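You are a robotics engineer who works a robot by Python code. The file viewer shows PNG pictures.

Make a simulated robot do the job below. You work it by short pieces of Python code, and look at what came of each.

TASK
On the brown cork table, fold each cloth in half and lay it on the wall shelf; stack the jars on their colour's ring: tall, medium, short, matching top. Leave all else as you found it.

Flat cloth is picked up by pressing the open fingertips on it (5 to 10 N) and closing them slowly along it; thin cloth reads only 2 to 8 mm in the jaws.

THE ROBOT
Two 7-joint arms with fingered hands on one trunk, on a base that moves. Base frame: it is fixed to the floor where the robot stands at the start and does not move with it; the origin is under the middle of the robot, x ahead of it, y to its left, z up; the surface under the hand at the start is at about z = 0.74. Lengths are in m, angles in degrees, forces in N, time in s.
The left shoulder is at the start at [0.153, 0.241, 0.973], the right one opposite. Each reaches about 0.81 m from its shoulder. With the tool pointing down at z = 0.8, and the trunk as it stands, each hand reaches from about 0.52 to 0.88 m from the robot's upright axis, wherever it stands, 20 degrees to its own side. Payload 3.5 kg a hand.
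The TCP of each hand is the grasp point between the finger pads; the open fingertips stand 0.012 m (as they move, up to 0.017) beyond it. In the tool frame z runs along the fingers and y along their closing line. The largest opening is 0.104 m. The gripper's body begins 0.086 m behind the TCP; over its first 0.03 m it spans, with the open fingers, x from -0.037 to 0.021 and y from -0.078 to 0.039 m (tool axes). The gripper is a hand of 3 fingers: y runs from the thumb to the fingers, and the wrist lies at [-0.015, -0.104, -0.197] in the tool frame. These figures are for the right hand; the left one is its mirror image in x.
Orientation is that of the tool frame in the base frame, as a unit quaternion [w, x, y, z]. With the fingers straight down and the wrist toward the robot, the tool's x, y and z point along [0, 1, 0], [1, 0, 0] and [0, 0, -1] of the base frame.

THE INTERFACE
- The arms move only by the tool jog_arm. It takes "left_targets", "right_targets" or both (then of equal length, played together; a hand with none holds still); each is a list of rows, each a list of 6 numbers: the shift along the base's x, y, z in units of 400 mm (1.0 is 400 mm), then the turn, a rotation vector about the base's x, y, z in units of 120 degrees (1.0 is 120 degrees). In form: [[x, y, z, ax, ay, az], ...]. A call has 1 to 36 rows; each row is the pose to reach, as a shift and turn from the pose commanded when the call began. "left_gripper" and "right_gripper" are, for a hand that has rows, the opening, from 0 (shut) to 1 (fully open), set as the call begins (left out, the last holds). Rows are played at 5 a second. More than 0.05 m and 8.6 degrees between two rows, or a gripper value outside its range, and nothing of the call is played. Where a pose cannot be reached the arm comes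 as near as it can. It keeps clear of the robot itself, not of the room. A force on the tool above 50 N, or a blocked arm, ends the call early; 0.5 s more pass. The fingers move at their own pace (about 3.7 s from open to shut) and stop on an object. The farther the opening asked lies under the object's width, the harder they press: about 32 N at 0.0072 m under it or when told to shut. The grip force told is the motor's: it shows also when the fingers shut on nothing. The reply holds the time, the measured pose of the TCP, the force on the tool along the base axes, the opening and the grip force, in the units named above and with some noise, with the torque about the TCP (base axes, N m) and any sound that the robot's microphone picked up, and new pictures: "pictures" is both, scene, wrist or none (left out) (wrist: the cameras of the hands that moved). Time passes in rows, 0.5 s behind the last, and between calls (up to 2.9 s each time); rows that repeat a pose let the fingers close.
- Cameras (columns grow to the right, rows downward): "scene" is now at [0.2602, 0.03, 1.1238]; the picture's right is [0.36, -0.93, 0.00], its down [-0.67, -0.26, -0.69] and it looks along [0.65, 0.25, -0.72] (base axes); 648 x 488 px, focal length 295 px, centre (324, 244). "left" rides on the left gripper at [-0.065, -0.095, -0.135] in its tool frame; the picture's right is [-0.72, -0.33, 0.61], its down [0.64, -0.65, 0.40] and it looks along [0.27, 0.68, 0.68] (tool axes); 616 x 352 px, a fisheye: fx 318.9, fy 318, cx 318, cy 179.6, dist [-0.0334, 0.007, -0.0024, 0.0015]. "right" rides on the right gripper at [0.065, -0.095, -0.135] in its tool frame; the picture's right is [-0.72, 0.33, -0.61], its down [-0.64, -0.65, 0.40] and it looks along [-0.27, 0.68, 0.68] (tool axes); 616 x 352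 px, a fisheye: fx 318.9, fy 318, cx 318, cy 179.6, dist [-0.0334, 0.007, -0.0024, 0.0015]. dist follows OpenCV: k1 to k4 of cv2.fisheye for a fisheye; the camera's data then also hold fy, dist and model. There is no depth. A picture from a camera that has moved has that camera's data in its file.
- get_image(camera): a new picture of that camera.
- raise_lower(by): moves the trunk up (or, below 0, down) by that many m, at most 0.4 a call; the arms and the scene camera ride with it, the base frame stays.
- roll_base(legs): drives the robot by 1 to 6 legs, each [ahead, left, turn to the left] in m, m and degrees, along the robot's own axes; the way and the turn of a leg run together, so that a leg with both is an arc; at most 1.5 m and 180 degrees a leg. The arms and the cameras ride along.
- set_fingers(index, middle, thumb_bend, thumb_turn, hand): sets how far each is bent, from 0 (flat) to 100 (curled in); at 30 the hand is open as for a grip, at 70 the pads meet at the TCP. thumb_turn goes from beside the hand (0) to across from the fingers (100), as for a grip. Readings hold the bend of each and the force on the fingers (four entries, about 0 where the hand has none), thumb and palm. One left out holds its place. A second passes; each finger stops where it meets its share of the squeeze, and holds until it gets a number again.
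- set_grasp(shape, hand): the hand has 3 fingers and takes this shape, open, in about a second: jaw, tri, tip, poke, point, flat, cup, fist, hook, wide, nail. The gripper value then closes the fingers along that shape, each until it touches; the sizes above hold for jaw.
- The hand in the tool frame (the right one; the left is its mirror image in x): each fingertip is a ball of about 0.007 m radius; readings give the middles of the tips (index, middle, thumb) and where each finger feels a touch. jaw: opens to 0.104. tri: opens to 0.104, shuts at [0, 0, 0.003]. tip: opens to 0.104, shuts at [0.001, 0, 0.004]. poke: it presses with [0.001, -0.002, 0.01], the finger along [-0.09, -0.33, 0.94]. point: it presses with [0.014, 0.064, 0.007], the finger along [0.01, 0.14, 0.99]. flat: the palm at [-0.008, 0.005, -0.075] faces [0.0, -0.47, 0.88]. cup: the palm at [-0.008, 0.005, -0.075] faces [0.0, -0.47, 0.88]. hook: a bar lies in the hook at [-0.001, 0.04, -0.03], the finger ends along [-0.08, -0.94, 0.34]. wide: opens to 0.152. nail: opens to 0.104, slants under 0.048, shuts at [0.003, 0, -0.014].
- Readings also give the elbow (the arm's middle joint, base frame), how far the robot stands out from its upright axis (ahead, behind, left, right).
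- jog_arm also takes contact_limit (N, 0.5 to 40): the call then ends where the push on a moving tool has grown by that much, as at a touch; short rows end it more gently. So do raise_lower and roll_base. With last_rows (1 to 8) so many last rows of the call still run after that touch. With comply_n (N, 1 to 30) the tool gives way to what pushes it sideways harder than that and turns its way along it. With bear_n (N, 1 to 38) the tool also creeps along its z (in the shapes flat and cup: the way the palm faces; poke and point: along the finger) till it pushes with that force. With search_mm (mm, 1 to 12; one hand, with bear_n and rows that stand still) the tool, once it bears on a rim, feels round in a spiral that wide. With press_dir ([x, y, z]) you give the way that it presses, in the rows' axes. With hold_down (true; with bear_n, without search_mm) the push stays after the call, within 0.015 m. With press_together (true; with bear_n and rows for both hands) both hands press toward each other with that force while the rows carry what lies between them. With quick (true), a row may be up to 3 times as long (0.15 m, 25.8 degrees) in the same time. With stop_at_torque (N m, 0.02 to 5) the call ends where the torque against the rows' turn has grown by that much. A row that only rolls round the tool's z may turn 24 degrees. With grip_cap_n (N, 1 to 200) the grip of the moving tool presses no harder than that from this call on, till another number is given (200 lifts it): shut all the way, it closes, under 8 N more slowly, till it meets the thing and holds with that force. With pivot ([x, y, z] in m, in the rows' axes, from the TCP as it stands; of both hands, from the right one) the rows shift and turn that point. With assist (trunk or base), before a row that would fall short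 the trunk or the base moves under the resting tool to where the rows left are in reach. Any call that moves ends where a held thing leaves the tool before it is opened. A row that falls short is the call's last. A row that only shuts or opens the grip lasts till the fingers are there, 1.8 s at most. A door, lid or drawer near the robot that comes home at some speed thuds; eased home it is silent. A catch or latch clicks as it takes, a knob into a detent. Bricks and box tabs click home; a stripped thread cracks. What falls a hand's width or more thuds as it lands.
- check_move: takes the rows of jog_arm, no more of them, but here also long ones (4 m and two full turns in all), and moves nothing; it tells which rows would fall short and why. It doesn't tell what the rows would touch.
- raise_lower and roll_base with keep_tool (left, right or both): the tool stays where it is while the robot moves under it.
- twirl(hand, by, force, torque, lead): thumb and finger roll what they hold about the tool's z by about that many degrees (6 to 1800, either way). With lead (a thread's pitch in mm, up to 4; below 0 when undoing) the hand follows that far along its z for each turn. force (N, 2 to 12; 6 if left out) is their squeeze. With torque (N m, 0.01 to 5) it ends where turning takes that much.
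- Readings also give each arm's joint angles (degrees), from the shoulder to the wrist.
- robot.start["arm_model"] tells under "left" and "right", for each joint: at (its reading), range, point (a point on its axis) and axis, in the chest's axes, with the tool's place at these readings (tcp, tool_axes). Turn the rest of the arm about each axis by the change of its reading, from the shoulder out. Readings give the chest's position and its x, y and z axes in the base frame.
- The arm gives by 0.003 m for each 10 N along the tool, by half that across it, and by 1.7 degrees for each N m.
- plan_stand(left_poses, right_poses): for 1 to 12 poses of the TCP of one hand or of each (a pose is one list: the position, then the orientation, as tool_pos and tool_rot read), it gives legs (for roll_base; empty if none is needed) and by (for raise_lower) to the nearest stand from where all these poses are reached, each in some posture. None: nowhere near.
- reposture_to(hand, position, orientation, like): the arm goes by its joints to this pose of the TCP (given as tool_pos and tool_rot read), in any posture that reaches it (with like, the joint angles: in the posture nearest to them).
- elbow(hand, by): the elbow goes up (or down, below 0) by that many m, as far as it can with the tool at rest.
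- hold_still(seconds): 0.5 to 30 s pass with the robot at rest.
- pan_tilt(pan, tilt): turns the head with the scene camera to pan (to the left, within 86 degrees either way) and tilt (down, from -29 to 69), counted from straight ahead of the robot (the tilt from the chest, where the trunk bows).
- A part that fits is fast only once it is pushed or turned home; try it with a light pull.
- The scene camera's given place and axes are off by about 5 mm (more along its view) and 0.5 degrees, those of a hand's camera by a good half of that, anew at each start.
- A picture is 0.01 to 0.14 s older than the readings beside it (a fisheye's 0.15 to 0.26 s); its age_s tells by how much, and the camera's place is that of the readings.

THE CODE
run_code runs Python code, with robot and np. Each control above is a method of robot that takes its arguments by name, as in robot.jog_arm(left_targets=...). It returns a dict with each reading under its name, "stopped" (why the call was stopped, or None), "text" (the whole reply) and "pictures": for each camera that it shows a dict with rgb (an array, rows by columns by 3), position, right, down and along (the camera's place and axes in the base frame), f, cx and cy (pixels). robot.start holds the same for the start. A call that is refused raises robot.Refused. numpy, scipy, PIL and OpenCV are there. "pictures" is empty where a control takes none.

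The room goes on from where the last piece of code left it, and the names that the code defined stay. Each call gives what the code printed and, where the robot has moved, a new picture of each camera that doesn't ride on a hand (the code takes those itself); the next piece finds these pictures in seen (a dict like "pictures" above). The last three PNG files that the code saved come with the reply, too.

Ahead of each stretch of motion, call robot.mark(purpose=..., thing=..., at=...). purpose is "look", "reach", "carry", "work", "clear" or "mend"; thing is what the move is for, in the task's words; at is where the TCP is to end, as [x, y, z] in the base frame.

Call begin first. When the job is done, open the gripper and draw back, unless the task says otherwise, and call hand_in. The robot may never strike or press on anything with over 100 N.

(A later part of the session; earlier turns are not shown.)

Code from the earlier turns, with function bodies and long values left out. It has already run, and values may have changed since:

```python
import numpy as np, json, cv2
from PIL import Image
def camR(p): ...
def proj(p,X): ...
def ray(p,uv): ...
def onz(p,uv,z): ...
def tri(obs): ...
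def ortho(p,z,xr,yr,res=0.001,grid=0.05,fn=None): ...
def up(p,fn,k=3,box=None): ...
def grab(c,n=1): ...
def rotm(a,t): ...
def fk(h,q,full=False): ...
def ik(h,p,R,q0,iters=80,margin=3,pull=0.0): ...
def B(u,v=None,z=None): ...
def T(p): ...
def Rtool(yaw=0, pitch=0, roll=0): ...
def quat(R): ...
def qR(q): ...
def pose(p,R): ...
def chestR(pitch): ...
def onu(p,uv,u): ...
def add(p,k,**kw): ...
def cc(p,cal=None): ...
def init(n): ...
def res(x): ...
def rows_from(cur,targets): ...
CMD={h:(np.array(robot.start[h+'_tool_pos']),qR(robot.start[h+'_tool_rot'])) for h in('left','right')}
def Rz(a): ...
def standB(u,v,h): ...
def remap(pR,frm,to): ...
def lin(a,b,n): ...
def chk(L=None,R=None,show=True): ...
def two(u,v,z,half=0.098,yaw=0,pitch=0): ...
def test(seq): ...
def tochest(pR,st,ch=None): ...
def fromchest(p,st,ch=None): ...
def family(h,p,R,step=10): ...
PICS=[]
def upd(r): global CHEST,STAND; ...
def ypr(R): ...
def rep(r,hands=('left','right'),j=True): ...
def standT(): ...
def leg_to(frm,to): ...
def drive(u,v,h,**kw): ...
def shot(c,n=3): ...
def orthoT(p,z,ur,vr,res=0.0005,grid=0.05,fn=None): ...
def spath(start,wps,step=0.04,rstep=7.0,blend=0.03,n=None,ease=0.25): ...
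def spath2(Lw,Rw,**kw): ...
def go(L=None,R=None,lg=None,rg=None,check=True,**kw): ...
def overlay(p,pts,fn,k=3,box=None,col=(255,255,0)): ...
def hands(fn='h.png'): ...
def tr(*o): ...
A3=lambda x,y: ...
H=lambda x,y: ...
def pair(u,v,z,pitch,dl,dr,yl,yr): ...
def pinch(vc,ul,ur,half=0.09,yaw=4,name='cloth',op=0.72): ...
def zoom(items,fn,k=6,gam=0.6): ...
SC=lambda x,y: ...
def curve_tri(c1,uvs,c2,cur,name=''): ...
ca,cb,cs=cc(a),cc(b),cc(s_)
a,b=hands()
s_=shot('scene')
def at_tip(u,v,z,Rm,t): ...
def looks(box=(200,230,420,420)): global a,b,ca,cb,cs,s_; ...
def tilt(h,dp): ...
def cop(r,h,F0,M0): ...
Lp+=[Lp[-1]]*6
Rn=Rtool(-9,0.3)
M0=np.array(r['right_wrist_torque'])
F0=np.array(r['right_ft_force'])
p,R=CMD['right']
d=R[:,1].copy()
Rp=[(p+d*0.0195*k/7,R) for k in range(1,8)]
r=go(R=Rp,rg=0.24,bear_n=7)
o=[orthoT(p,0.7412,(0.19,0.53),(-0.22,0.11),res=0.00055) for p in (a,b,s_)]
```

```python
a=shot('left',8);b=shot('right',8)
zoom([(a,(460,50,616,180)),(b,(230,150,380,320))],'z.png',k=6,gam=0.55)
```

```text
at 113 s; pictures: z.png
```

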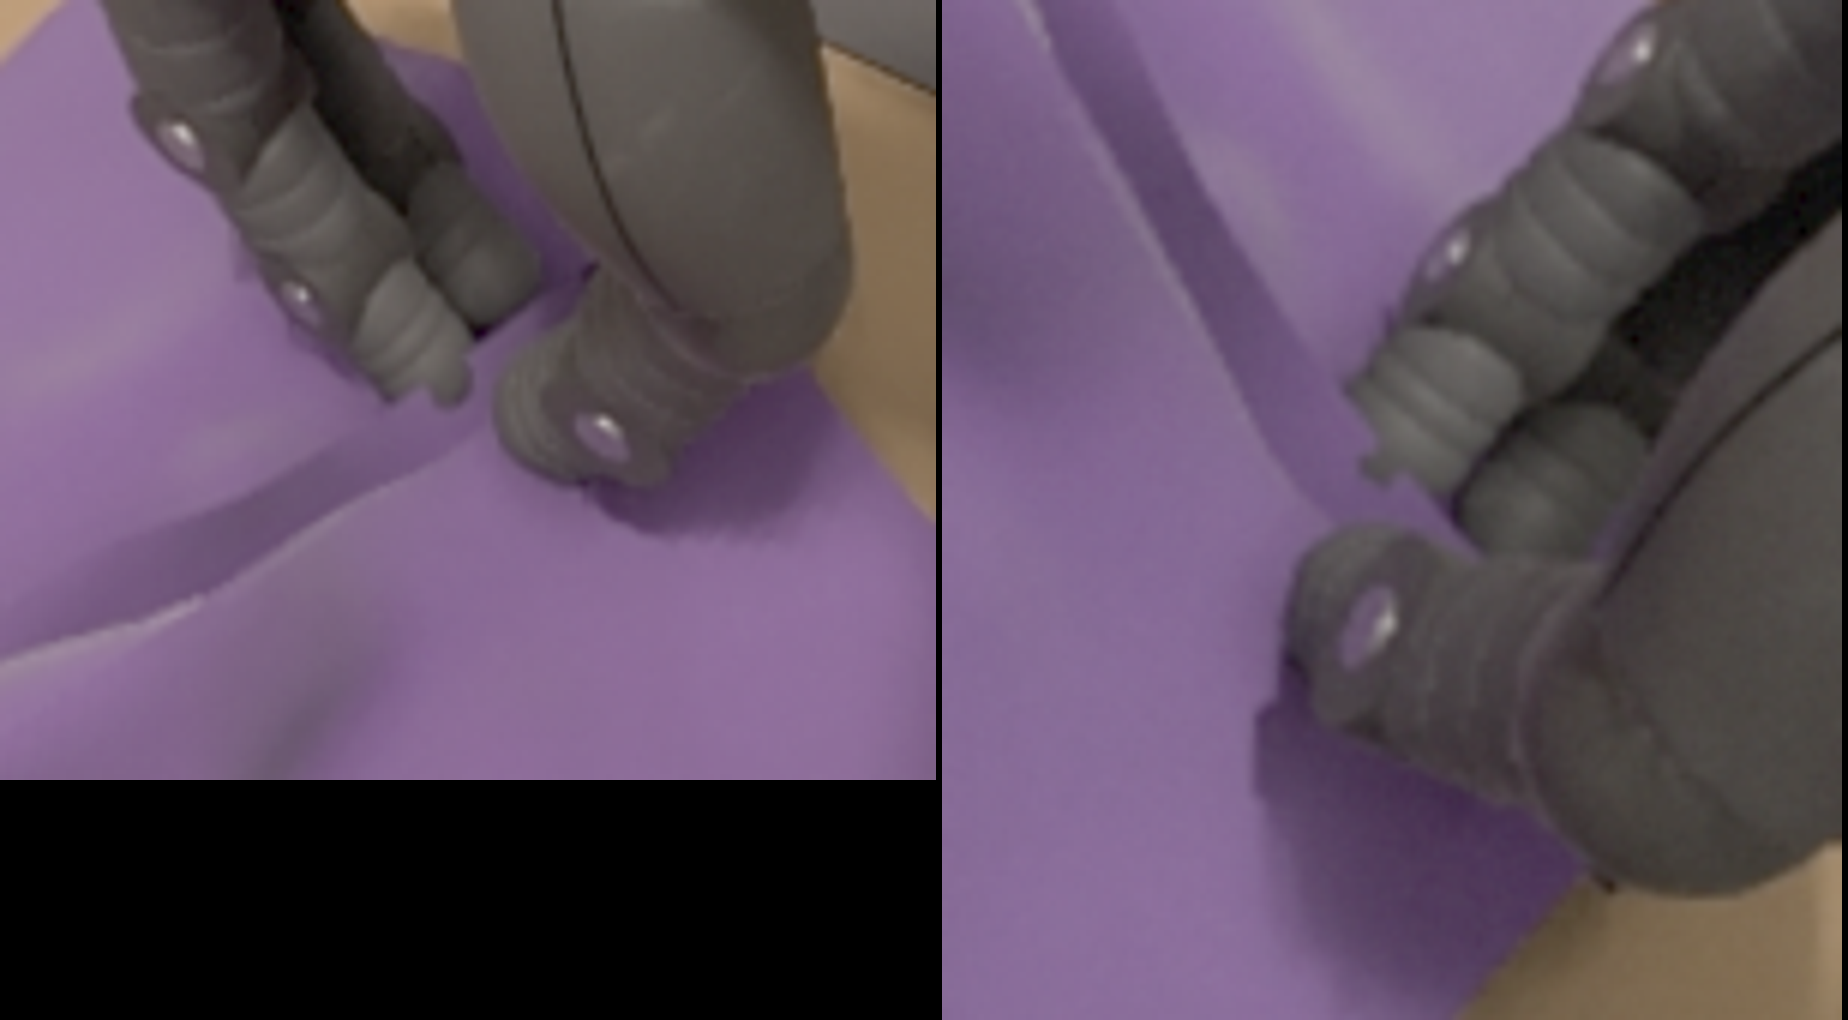

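```python
p,R=CMD['right']
Rp=spath(CMD['right'],[(p+[0,0,0.03],Rtool(-4)),(B(0.37,-0.135,0.82),Rtool(7))],n=12,blend=0.015)
Lp=[CMD['left']]*2+spath(CMD['left'],[(B(0.395,0.02,0.875),Rtool(-10))],n=10)
robot.mark(purpose='mend',thing='purple cloth',at=[float(x) for x in B(0.395,0.02,0.875)])
r=go(Lp,Rp,rg=0.5); rep(r)
looks((200,200,420,420))
```

```text
t 115.7 stopped: None
  left T [0.3955 0.0205 0.8748] ypr [-10.4  -0.1   0.4] F [0.1, -0.1, -0.4] M [0.02, 0.0, -0.02] w 0.0095 gf 10.1 ff [0.0, 0.0, 0.0, 0.0, 0.0, 0.1]
     tips [[-0.007, 0.0089, 0.0043], [0.0106, 0.0124, 0.0016], [-0.0004, -0.0057, 0.0012]] q [118.6, 40.1, -77.4, 118.9, 68.3, -88.5, 66.6]
  right T [ 0.3689 -0.1352  0.8163] ypr [ 6.8 -0.2 -0.1] F [-0.1, -0.2, -0.5] M [0.05, -0.04, 0.0] w 0.052 gf 0.1 ff [0.0, 0.1, 0.0, 0.0, 0.1, 0.0]
     tips [[0.006, 0.033, 0.0034], [-0.0112, 0.0323, 0.0043], [-0.0002, -0.0328, 0.003]] q [124.5, 25.3, -94.4, 120.0, -116.6, 84.7, -89.4]
  > left joints allow a turn about the tool's z of : [200.0, -140.0]
  > right joints allow a turn about the tool's z of : [40.0, -60.0]
at 116 s; pictures: scene, h.png, z2.png
```

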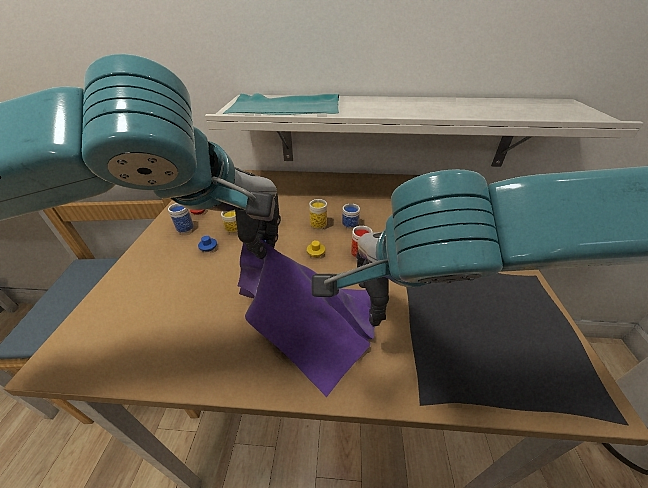

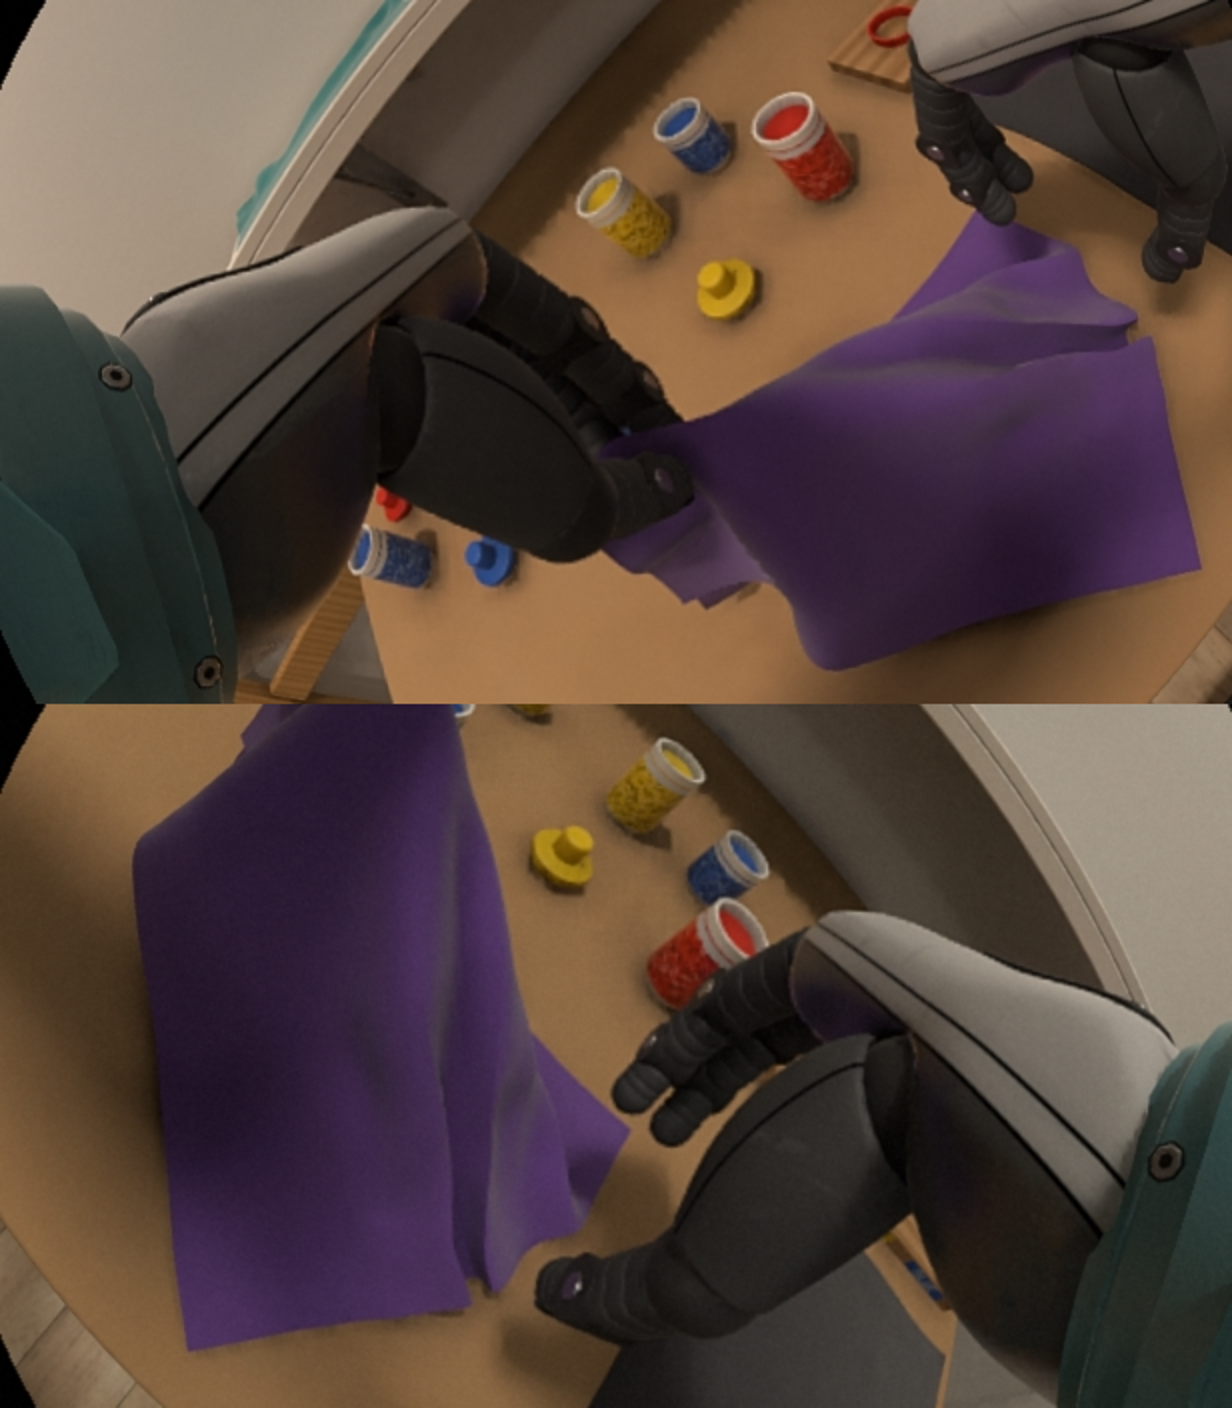

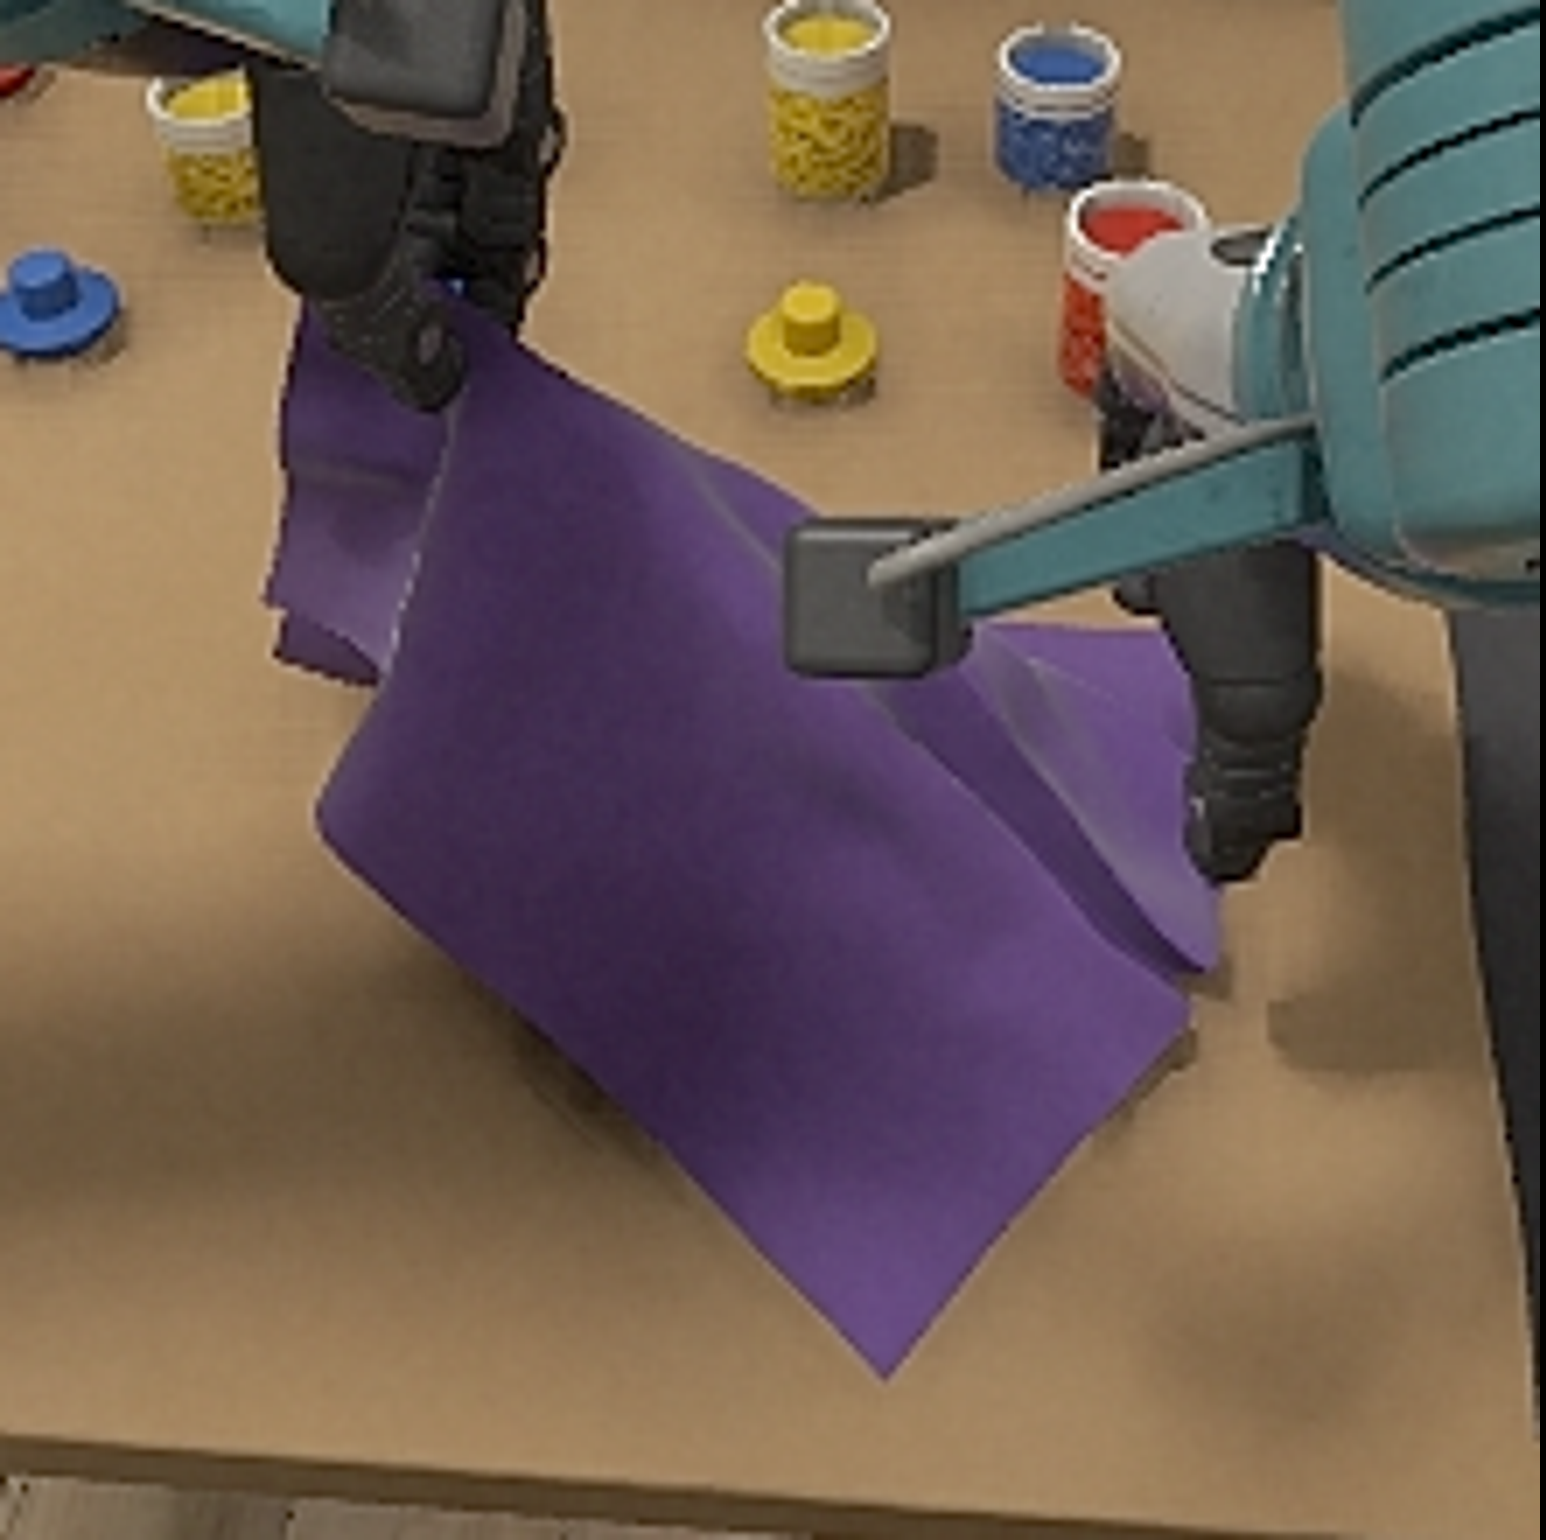

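```python
SC=lambda x,y:np.array([x,y])/7+np.array([200,200])
Pt={}
for n,o_ in dict(NR=((cb,H(188,1350)),(ca,H(1200,568)),(cs,SC(885,1382))),near=((cb,H(470,1305)),(ca,H(1153,338)),(cs,SC(1190,1012))),
  far=((cb,H(497,1296)),(ca,H(1137,322)),(cs,SC(1212,968))),bump=((cb,H(582,1232)),(ca,H(1078,250))),FR=((cb,H(630,1130)),(ca,H(980,212))),
  NL=((ca,H(684,603)),(cs,SC(265,600))),FL=((ca,H(706,607)),(cs,SC(275,660))),kink=((ca,H(825,668)),(cs,SC(318,822)),(cb,H(135,858)))).items():
    print(n,end=' '); Pt[n]=tr(*o_)
for x_,y_ in (('NR','near'),('near','far'),('far','bump'),('bump','FR')): print(x_,y_,np.linalg.norm(Pt[x_]-Pt[y_]))
for n in Pt: print(n,np.linalg.norm(Pt[n]-CMD['left'][0]))
a=shot('left',6);b=shot('right',6)
zoom([(a,(420,80,616,300)),(b,(180,140,340,330))],'z.png',k=5,gam=0.55)
```

```text
NR [ 0.2617 -0.0785  0.7373] [array([-0.7, -2.6]), array([ 1.2, -1.1]), array([0. , 0.6])]
near [ 0.3371 -0.1385  0.7497] [array([-2.3, -1.6]), array([ 0.6, -1. ]), array([ 0.6, -0. ])]
far [ 0.3481 -0.1436  0.7475] [array([-3.3, -3.9]), array([ 1.5, -2.9]), array([0.5, 0.7])]
bump [ 0.3971 -0.1632  0.7366] [array([-2.5, -0.2]), array([-0. , -2.1])]
FR [ 0.4582 -0.157   0.7335] [array([-2.5, -0.3]), array([ 0. , -2.2])]
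NL [0.4131 0.0817 0.7771] [array([ 1.6, -1.1]), array([-1. , -0.3])]
FL [0.418  0.0861 0.7492] [array([ 1.3, -1. ]), array([-0.9, -0.2])]
kink [0.3464 0.0485 0.7791] [array([ 2.3, -1.3]), array([-0.7,  2. ]), array([ 2.7, -5.2])]
NR near 0.09709055573094046
near far 0.012389168919755071
far bump 0.05388184569639217
bump FR 0.06149125831766838
NR 0.21588806464215018
near 0.21049365960125221
far 0.2130117996276619
bump 0.22987071057065445
FR 0.23539799235903336
NL 0.11668476488400091
FL 0.14348999248316355
kink 0.11122608939130611
at 116 s; pictures: z.png
```

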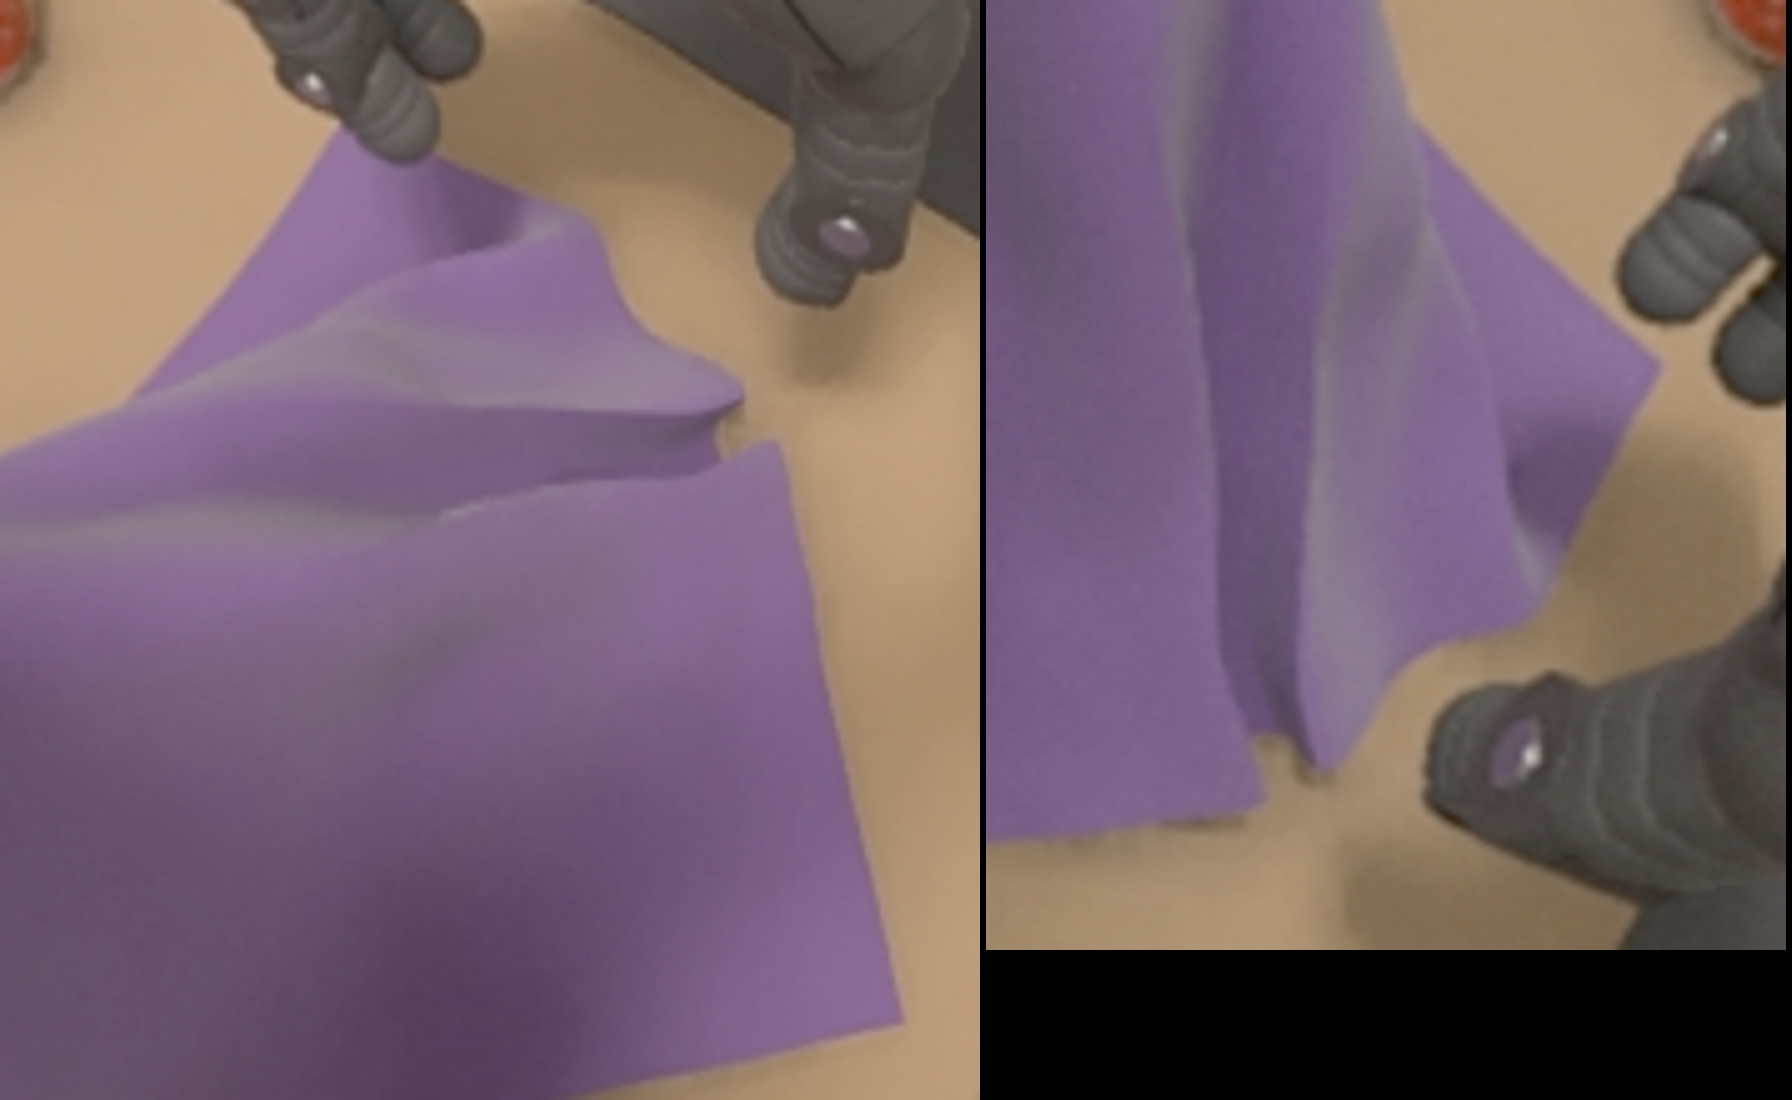

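```python
ca,cb=cc(a),cc(b)
ZA=lambda x,y:np.array([x,y])/5+np.array([420,80]); ZB=lambda x,y:np.array([x-986,y])/5+np.array([180,140])
for z in (0.750,0.755,0.760):
    print(z)
    print(' far  L',np.round(T(onz(ca,np.array([ZA(742,392),ZA(690,412),ZA(600,410),ZA(480,405)]),z))[:,:2],3).tolist())
    print(' far  R',np.round(T(onz(cb,np.array([ZB(1322,768),ZB(1300,690),ZB(1303,580),ZB(1314,420)]),z))[:,:2],3).tolist())
    print(' near L',np.round(T(onz(ca,np.array([ZA(778,441),ZA(700,475),ZA(590,482),ZA(480,508)]),z))[:,:2],3).tolist())
    print(' near R',np.round(T(onz(cb,np.array([ZB(1265,800),ZB(1228,690),ZB(1219,580),ZB(1212,420)]),z))[:,:2],3).tolist())
```

```text
0.75
 far  L [[0.349, -0.141], [0.355, -0.132], [0.37, -0.123], [0.389, -0.111]]
 far  R [[0.347, -0.145], [0.354, -0.135], [0.367, -0.126], [0.388, -0.113]]
 near L [[0.338, -0.137], [0.347, -0.124], [0.363, -0.111], [0.378, -0.095]]
 near R [[0.338, -0.141], [0.347, -0.127], [0.358, -0.117], [0.376, -0.102]]
0.755
 far  L [[0.347, -0.139], [0.354, -0.13], [0.368, -0.121], [0.387, -0.11]]
 far  R [[0.345, -0.143], [0.352, -0.134], [0.365, -0.125], [0.385, -0.112]]
 near L [[0.337, -0.135], [0.346, -0.122], [0.362, -0.109], [0.376, -0.094]]
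 near R [[0.336, -0.139], [0.345, -0.126], [0.356, -0.116], [0.373, -0.101]]
0.76
 far  L [[0.346, -0.137], [0.352, -0.128], [0.366, -0.119], [0.385, -0.108]]
 far  R [[0.343, -0.142], [0.35, -0.133], [0.362, -0.124], [0.382, -0.111]]
 near L [[0.336, -0.133], [0.345, -0.12], [0.361, -0.108], [0.374, -0.093]]
 near R [[0.334, -0.138], [0.343, -0.125], [0.354, -0.115], [0.371, -0.101]]
at 116 s; pictures: none, as the robot has not moved
```

```python
s_=shot('scene',8); cs=cc(s_)
zoom([(s_,(320,280,390,360))],'z2.png',k=16,gam=0.6)
far_s=[SC(*p) for p in [(1212,968),(1170,950),(1120,890),(1050,790),(980,660),(900,570)]]
near_s=[SC(*p) for p in [(1190,1012),(1110,945),(1000,830),(870,690),(780,570)]]
curve_tri(cb,[ZB(1300,690),ZB(1303,580),ZB(1314,420),ZB(1330,280)],cs,far_s,'far')
curve_tri(cb,[ZB(1228,690),ZB(1219,580),ZB(1212,420),ZB(1195,260)],cs,near_s,'near')
curve_tri(ca,[ZA(690,412),ZA(600,410),ZA(480,405)],cs,far_s,'farL')
curve_tri(ca,[ZA(700,475),ZA(590,482),ZA(480,508)],cs,near_s,'nearL')
```

```text
far [243. 278.] [ 0.3637 -0.1413  0.7281] [array([0., 0.]), array([-0.,  0.])]
far [243. 256.] [ 0.4268 -0.152   0.6321] [array([0., 0.]), array([-0.,  0.])]
far [246. 224.] [ 0.8737 -0.2334 -0.0515] [array([0., 0.]), array([-0.,  0.])]
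far [249. 196.] [ 0.3781 -0.0969  0.7931] [array([-0., -0.]), array([ 0., -0.])]
near [228. 278.] [ 0.349  -0.1286  0.7442] [array([-0., -0.]), array([ 0., -0.])]
near [227. 256.] [ 0.3677 -0.1204  0.7293] [array([-0., -0.]), array([ 0., -0.])]
near [225. 224.] [ 0.3899 -0.1039  0.7247] [array([0., 0.]), array([-0.,  0.])]
near [222. 192.] [ 0.3858 -0.0837  0.7619] [array([-0., -0.]), array([ 0., -0.])]
farL [558. 162.] [ 0.358  -0.1374  0.7384] [array([-0., -0.]), array([-0.,  0.])]
farL [540. 162.] [ 0.3886 -0.1465  0.6896] [array([-0., -0.]), array([-0.,  0.])]
farL [516. 161.] [ 0.3813 -0.1042  0.7707] [array([-0., -0.]), array([-0.,  0.])]
nearL [560. 175.] [ 0.3433 -0.1173  0.7668] [array([-0., -0.]), array([-0.,  0.])]
nearL [538. 176.] [ 0.3658 -0.1137  0.7422] [array([-0., -0.]), array([-0.,  0.])]
nearL [516. 182.] [ 0.3626 -0.0833  0.7935] [array([-0., -0.]), array([-0.,  0.])]
at 116 s; pictures: z2.png
```

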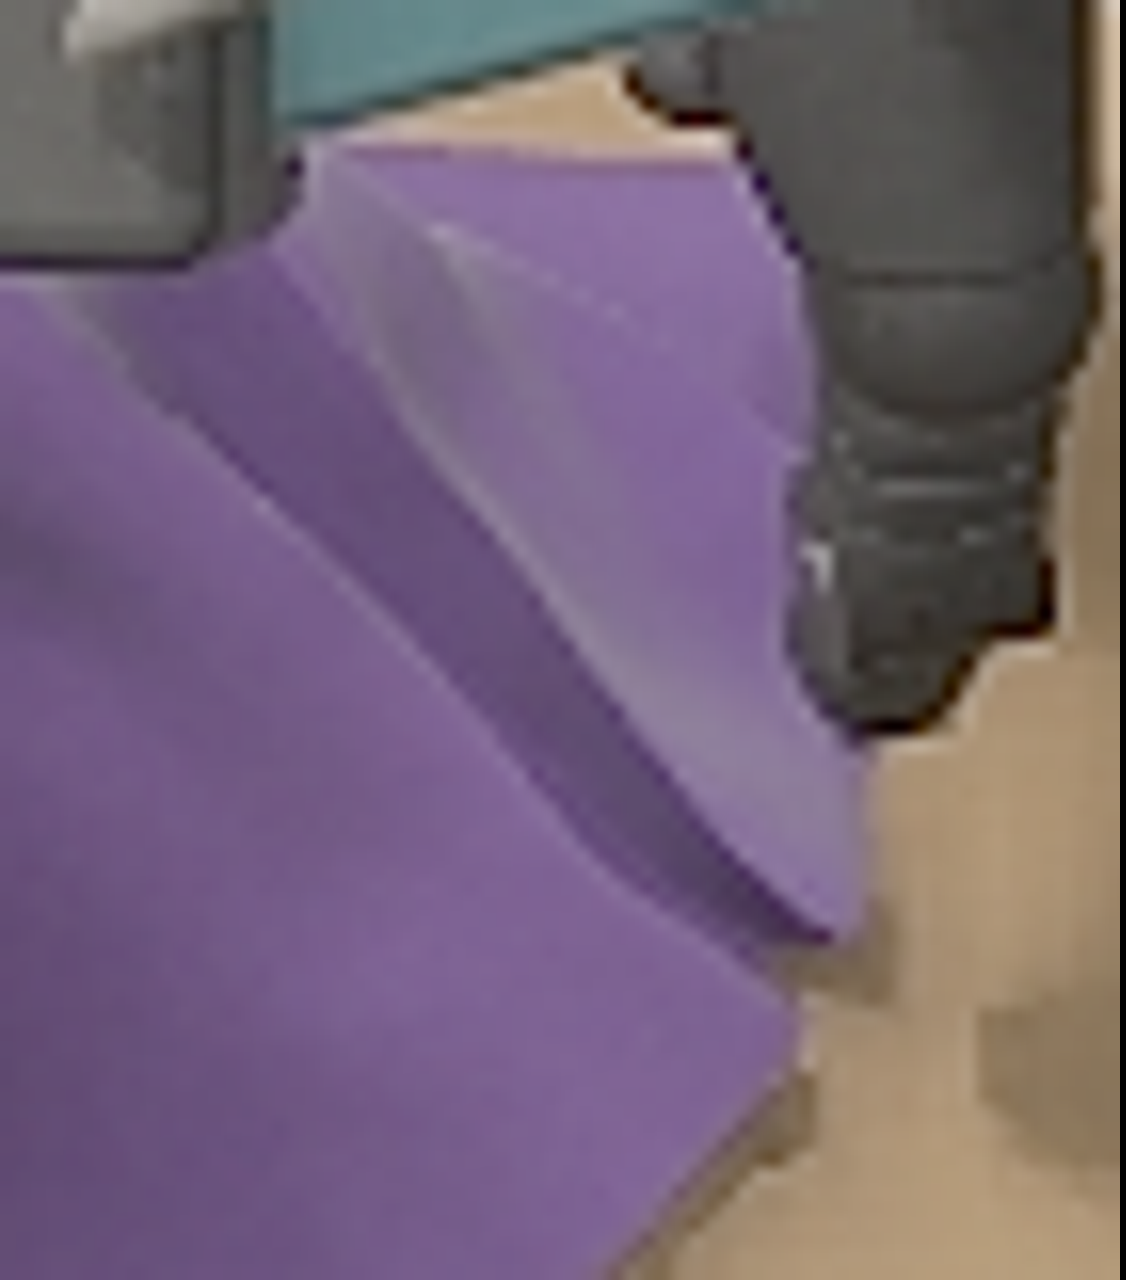

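```python
import inspect
looks((230,200,470,420))
Image.fromarray(s_['rgb']).resize((1296,976),Image.BICUBIC).save('s.png')
print(len(PICS)); print(standT()); 
for h in CMD: print(h,T(CMD[h][0]),ypr(CMD[h][1]))
```

```text
100
[-0.1778 -0.1023  0.3   ]
left [0.3955 0.0205 0.8748] [-10.3834  -0.0707   0.407 ]
right [ 0.3689 -0.1352  0.8163] [ 6.81   -0.1878 -0.1312]
at 116 s; pictures: h.png, z2.png, s.png
```

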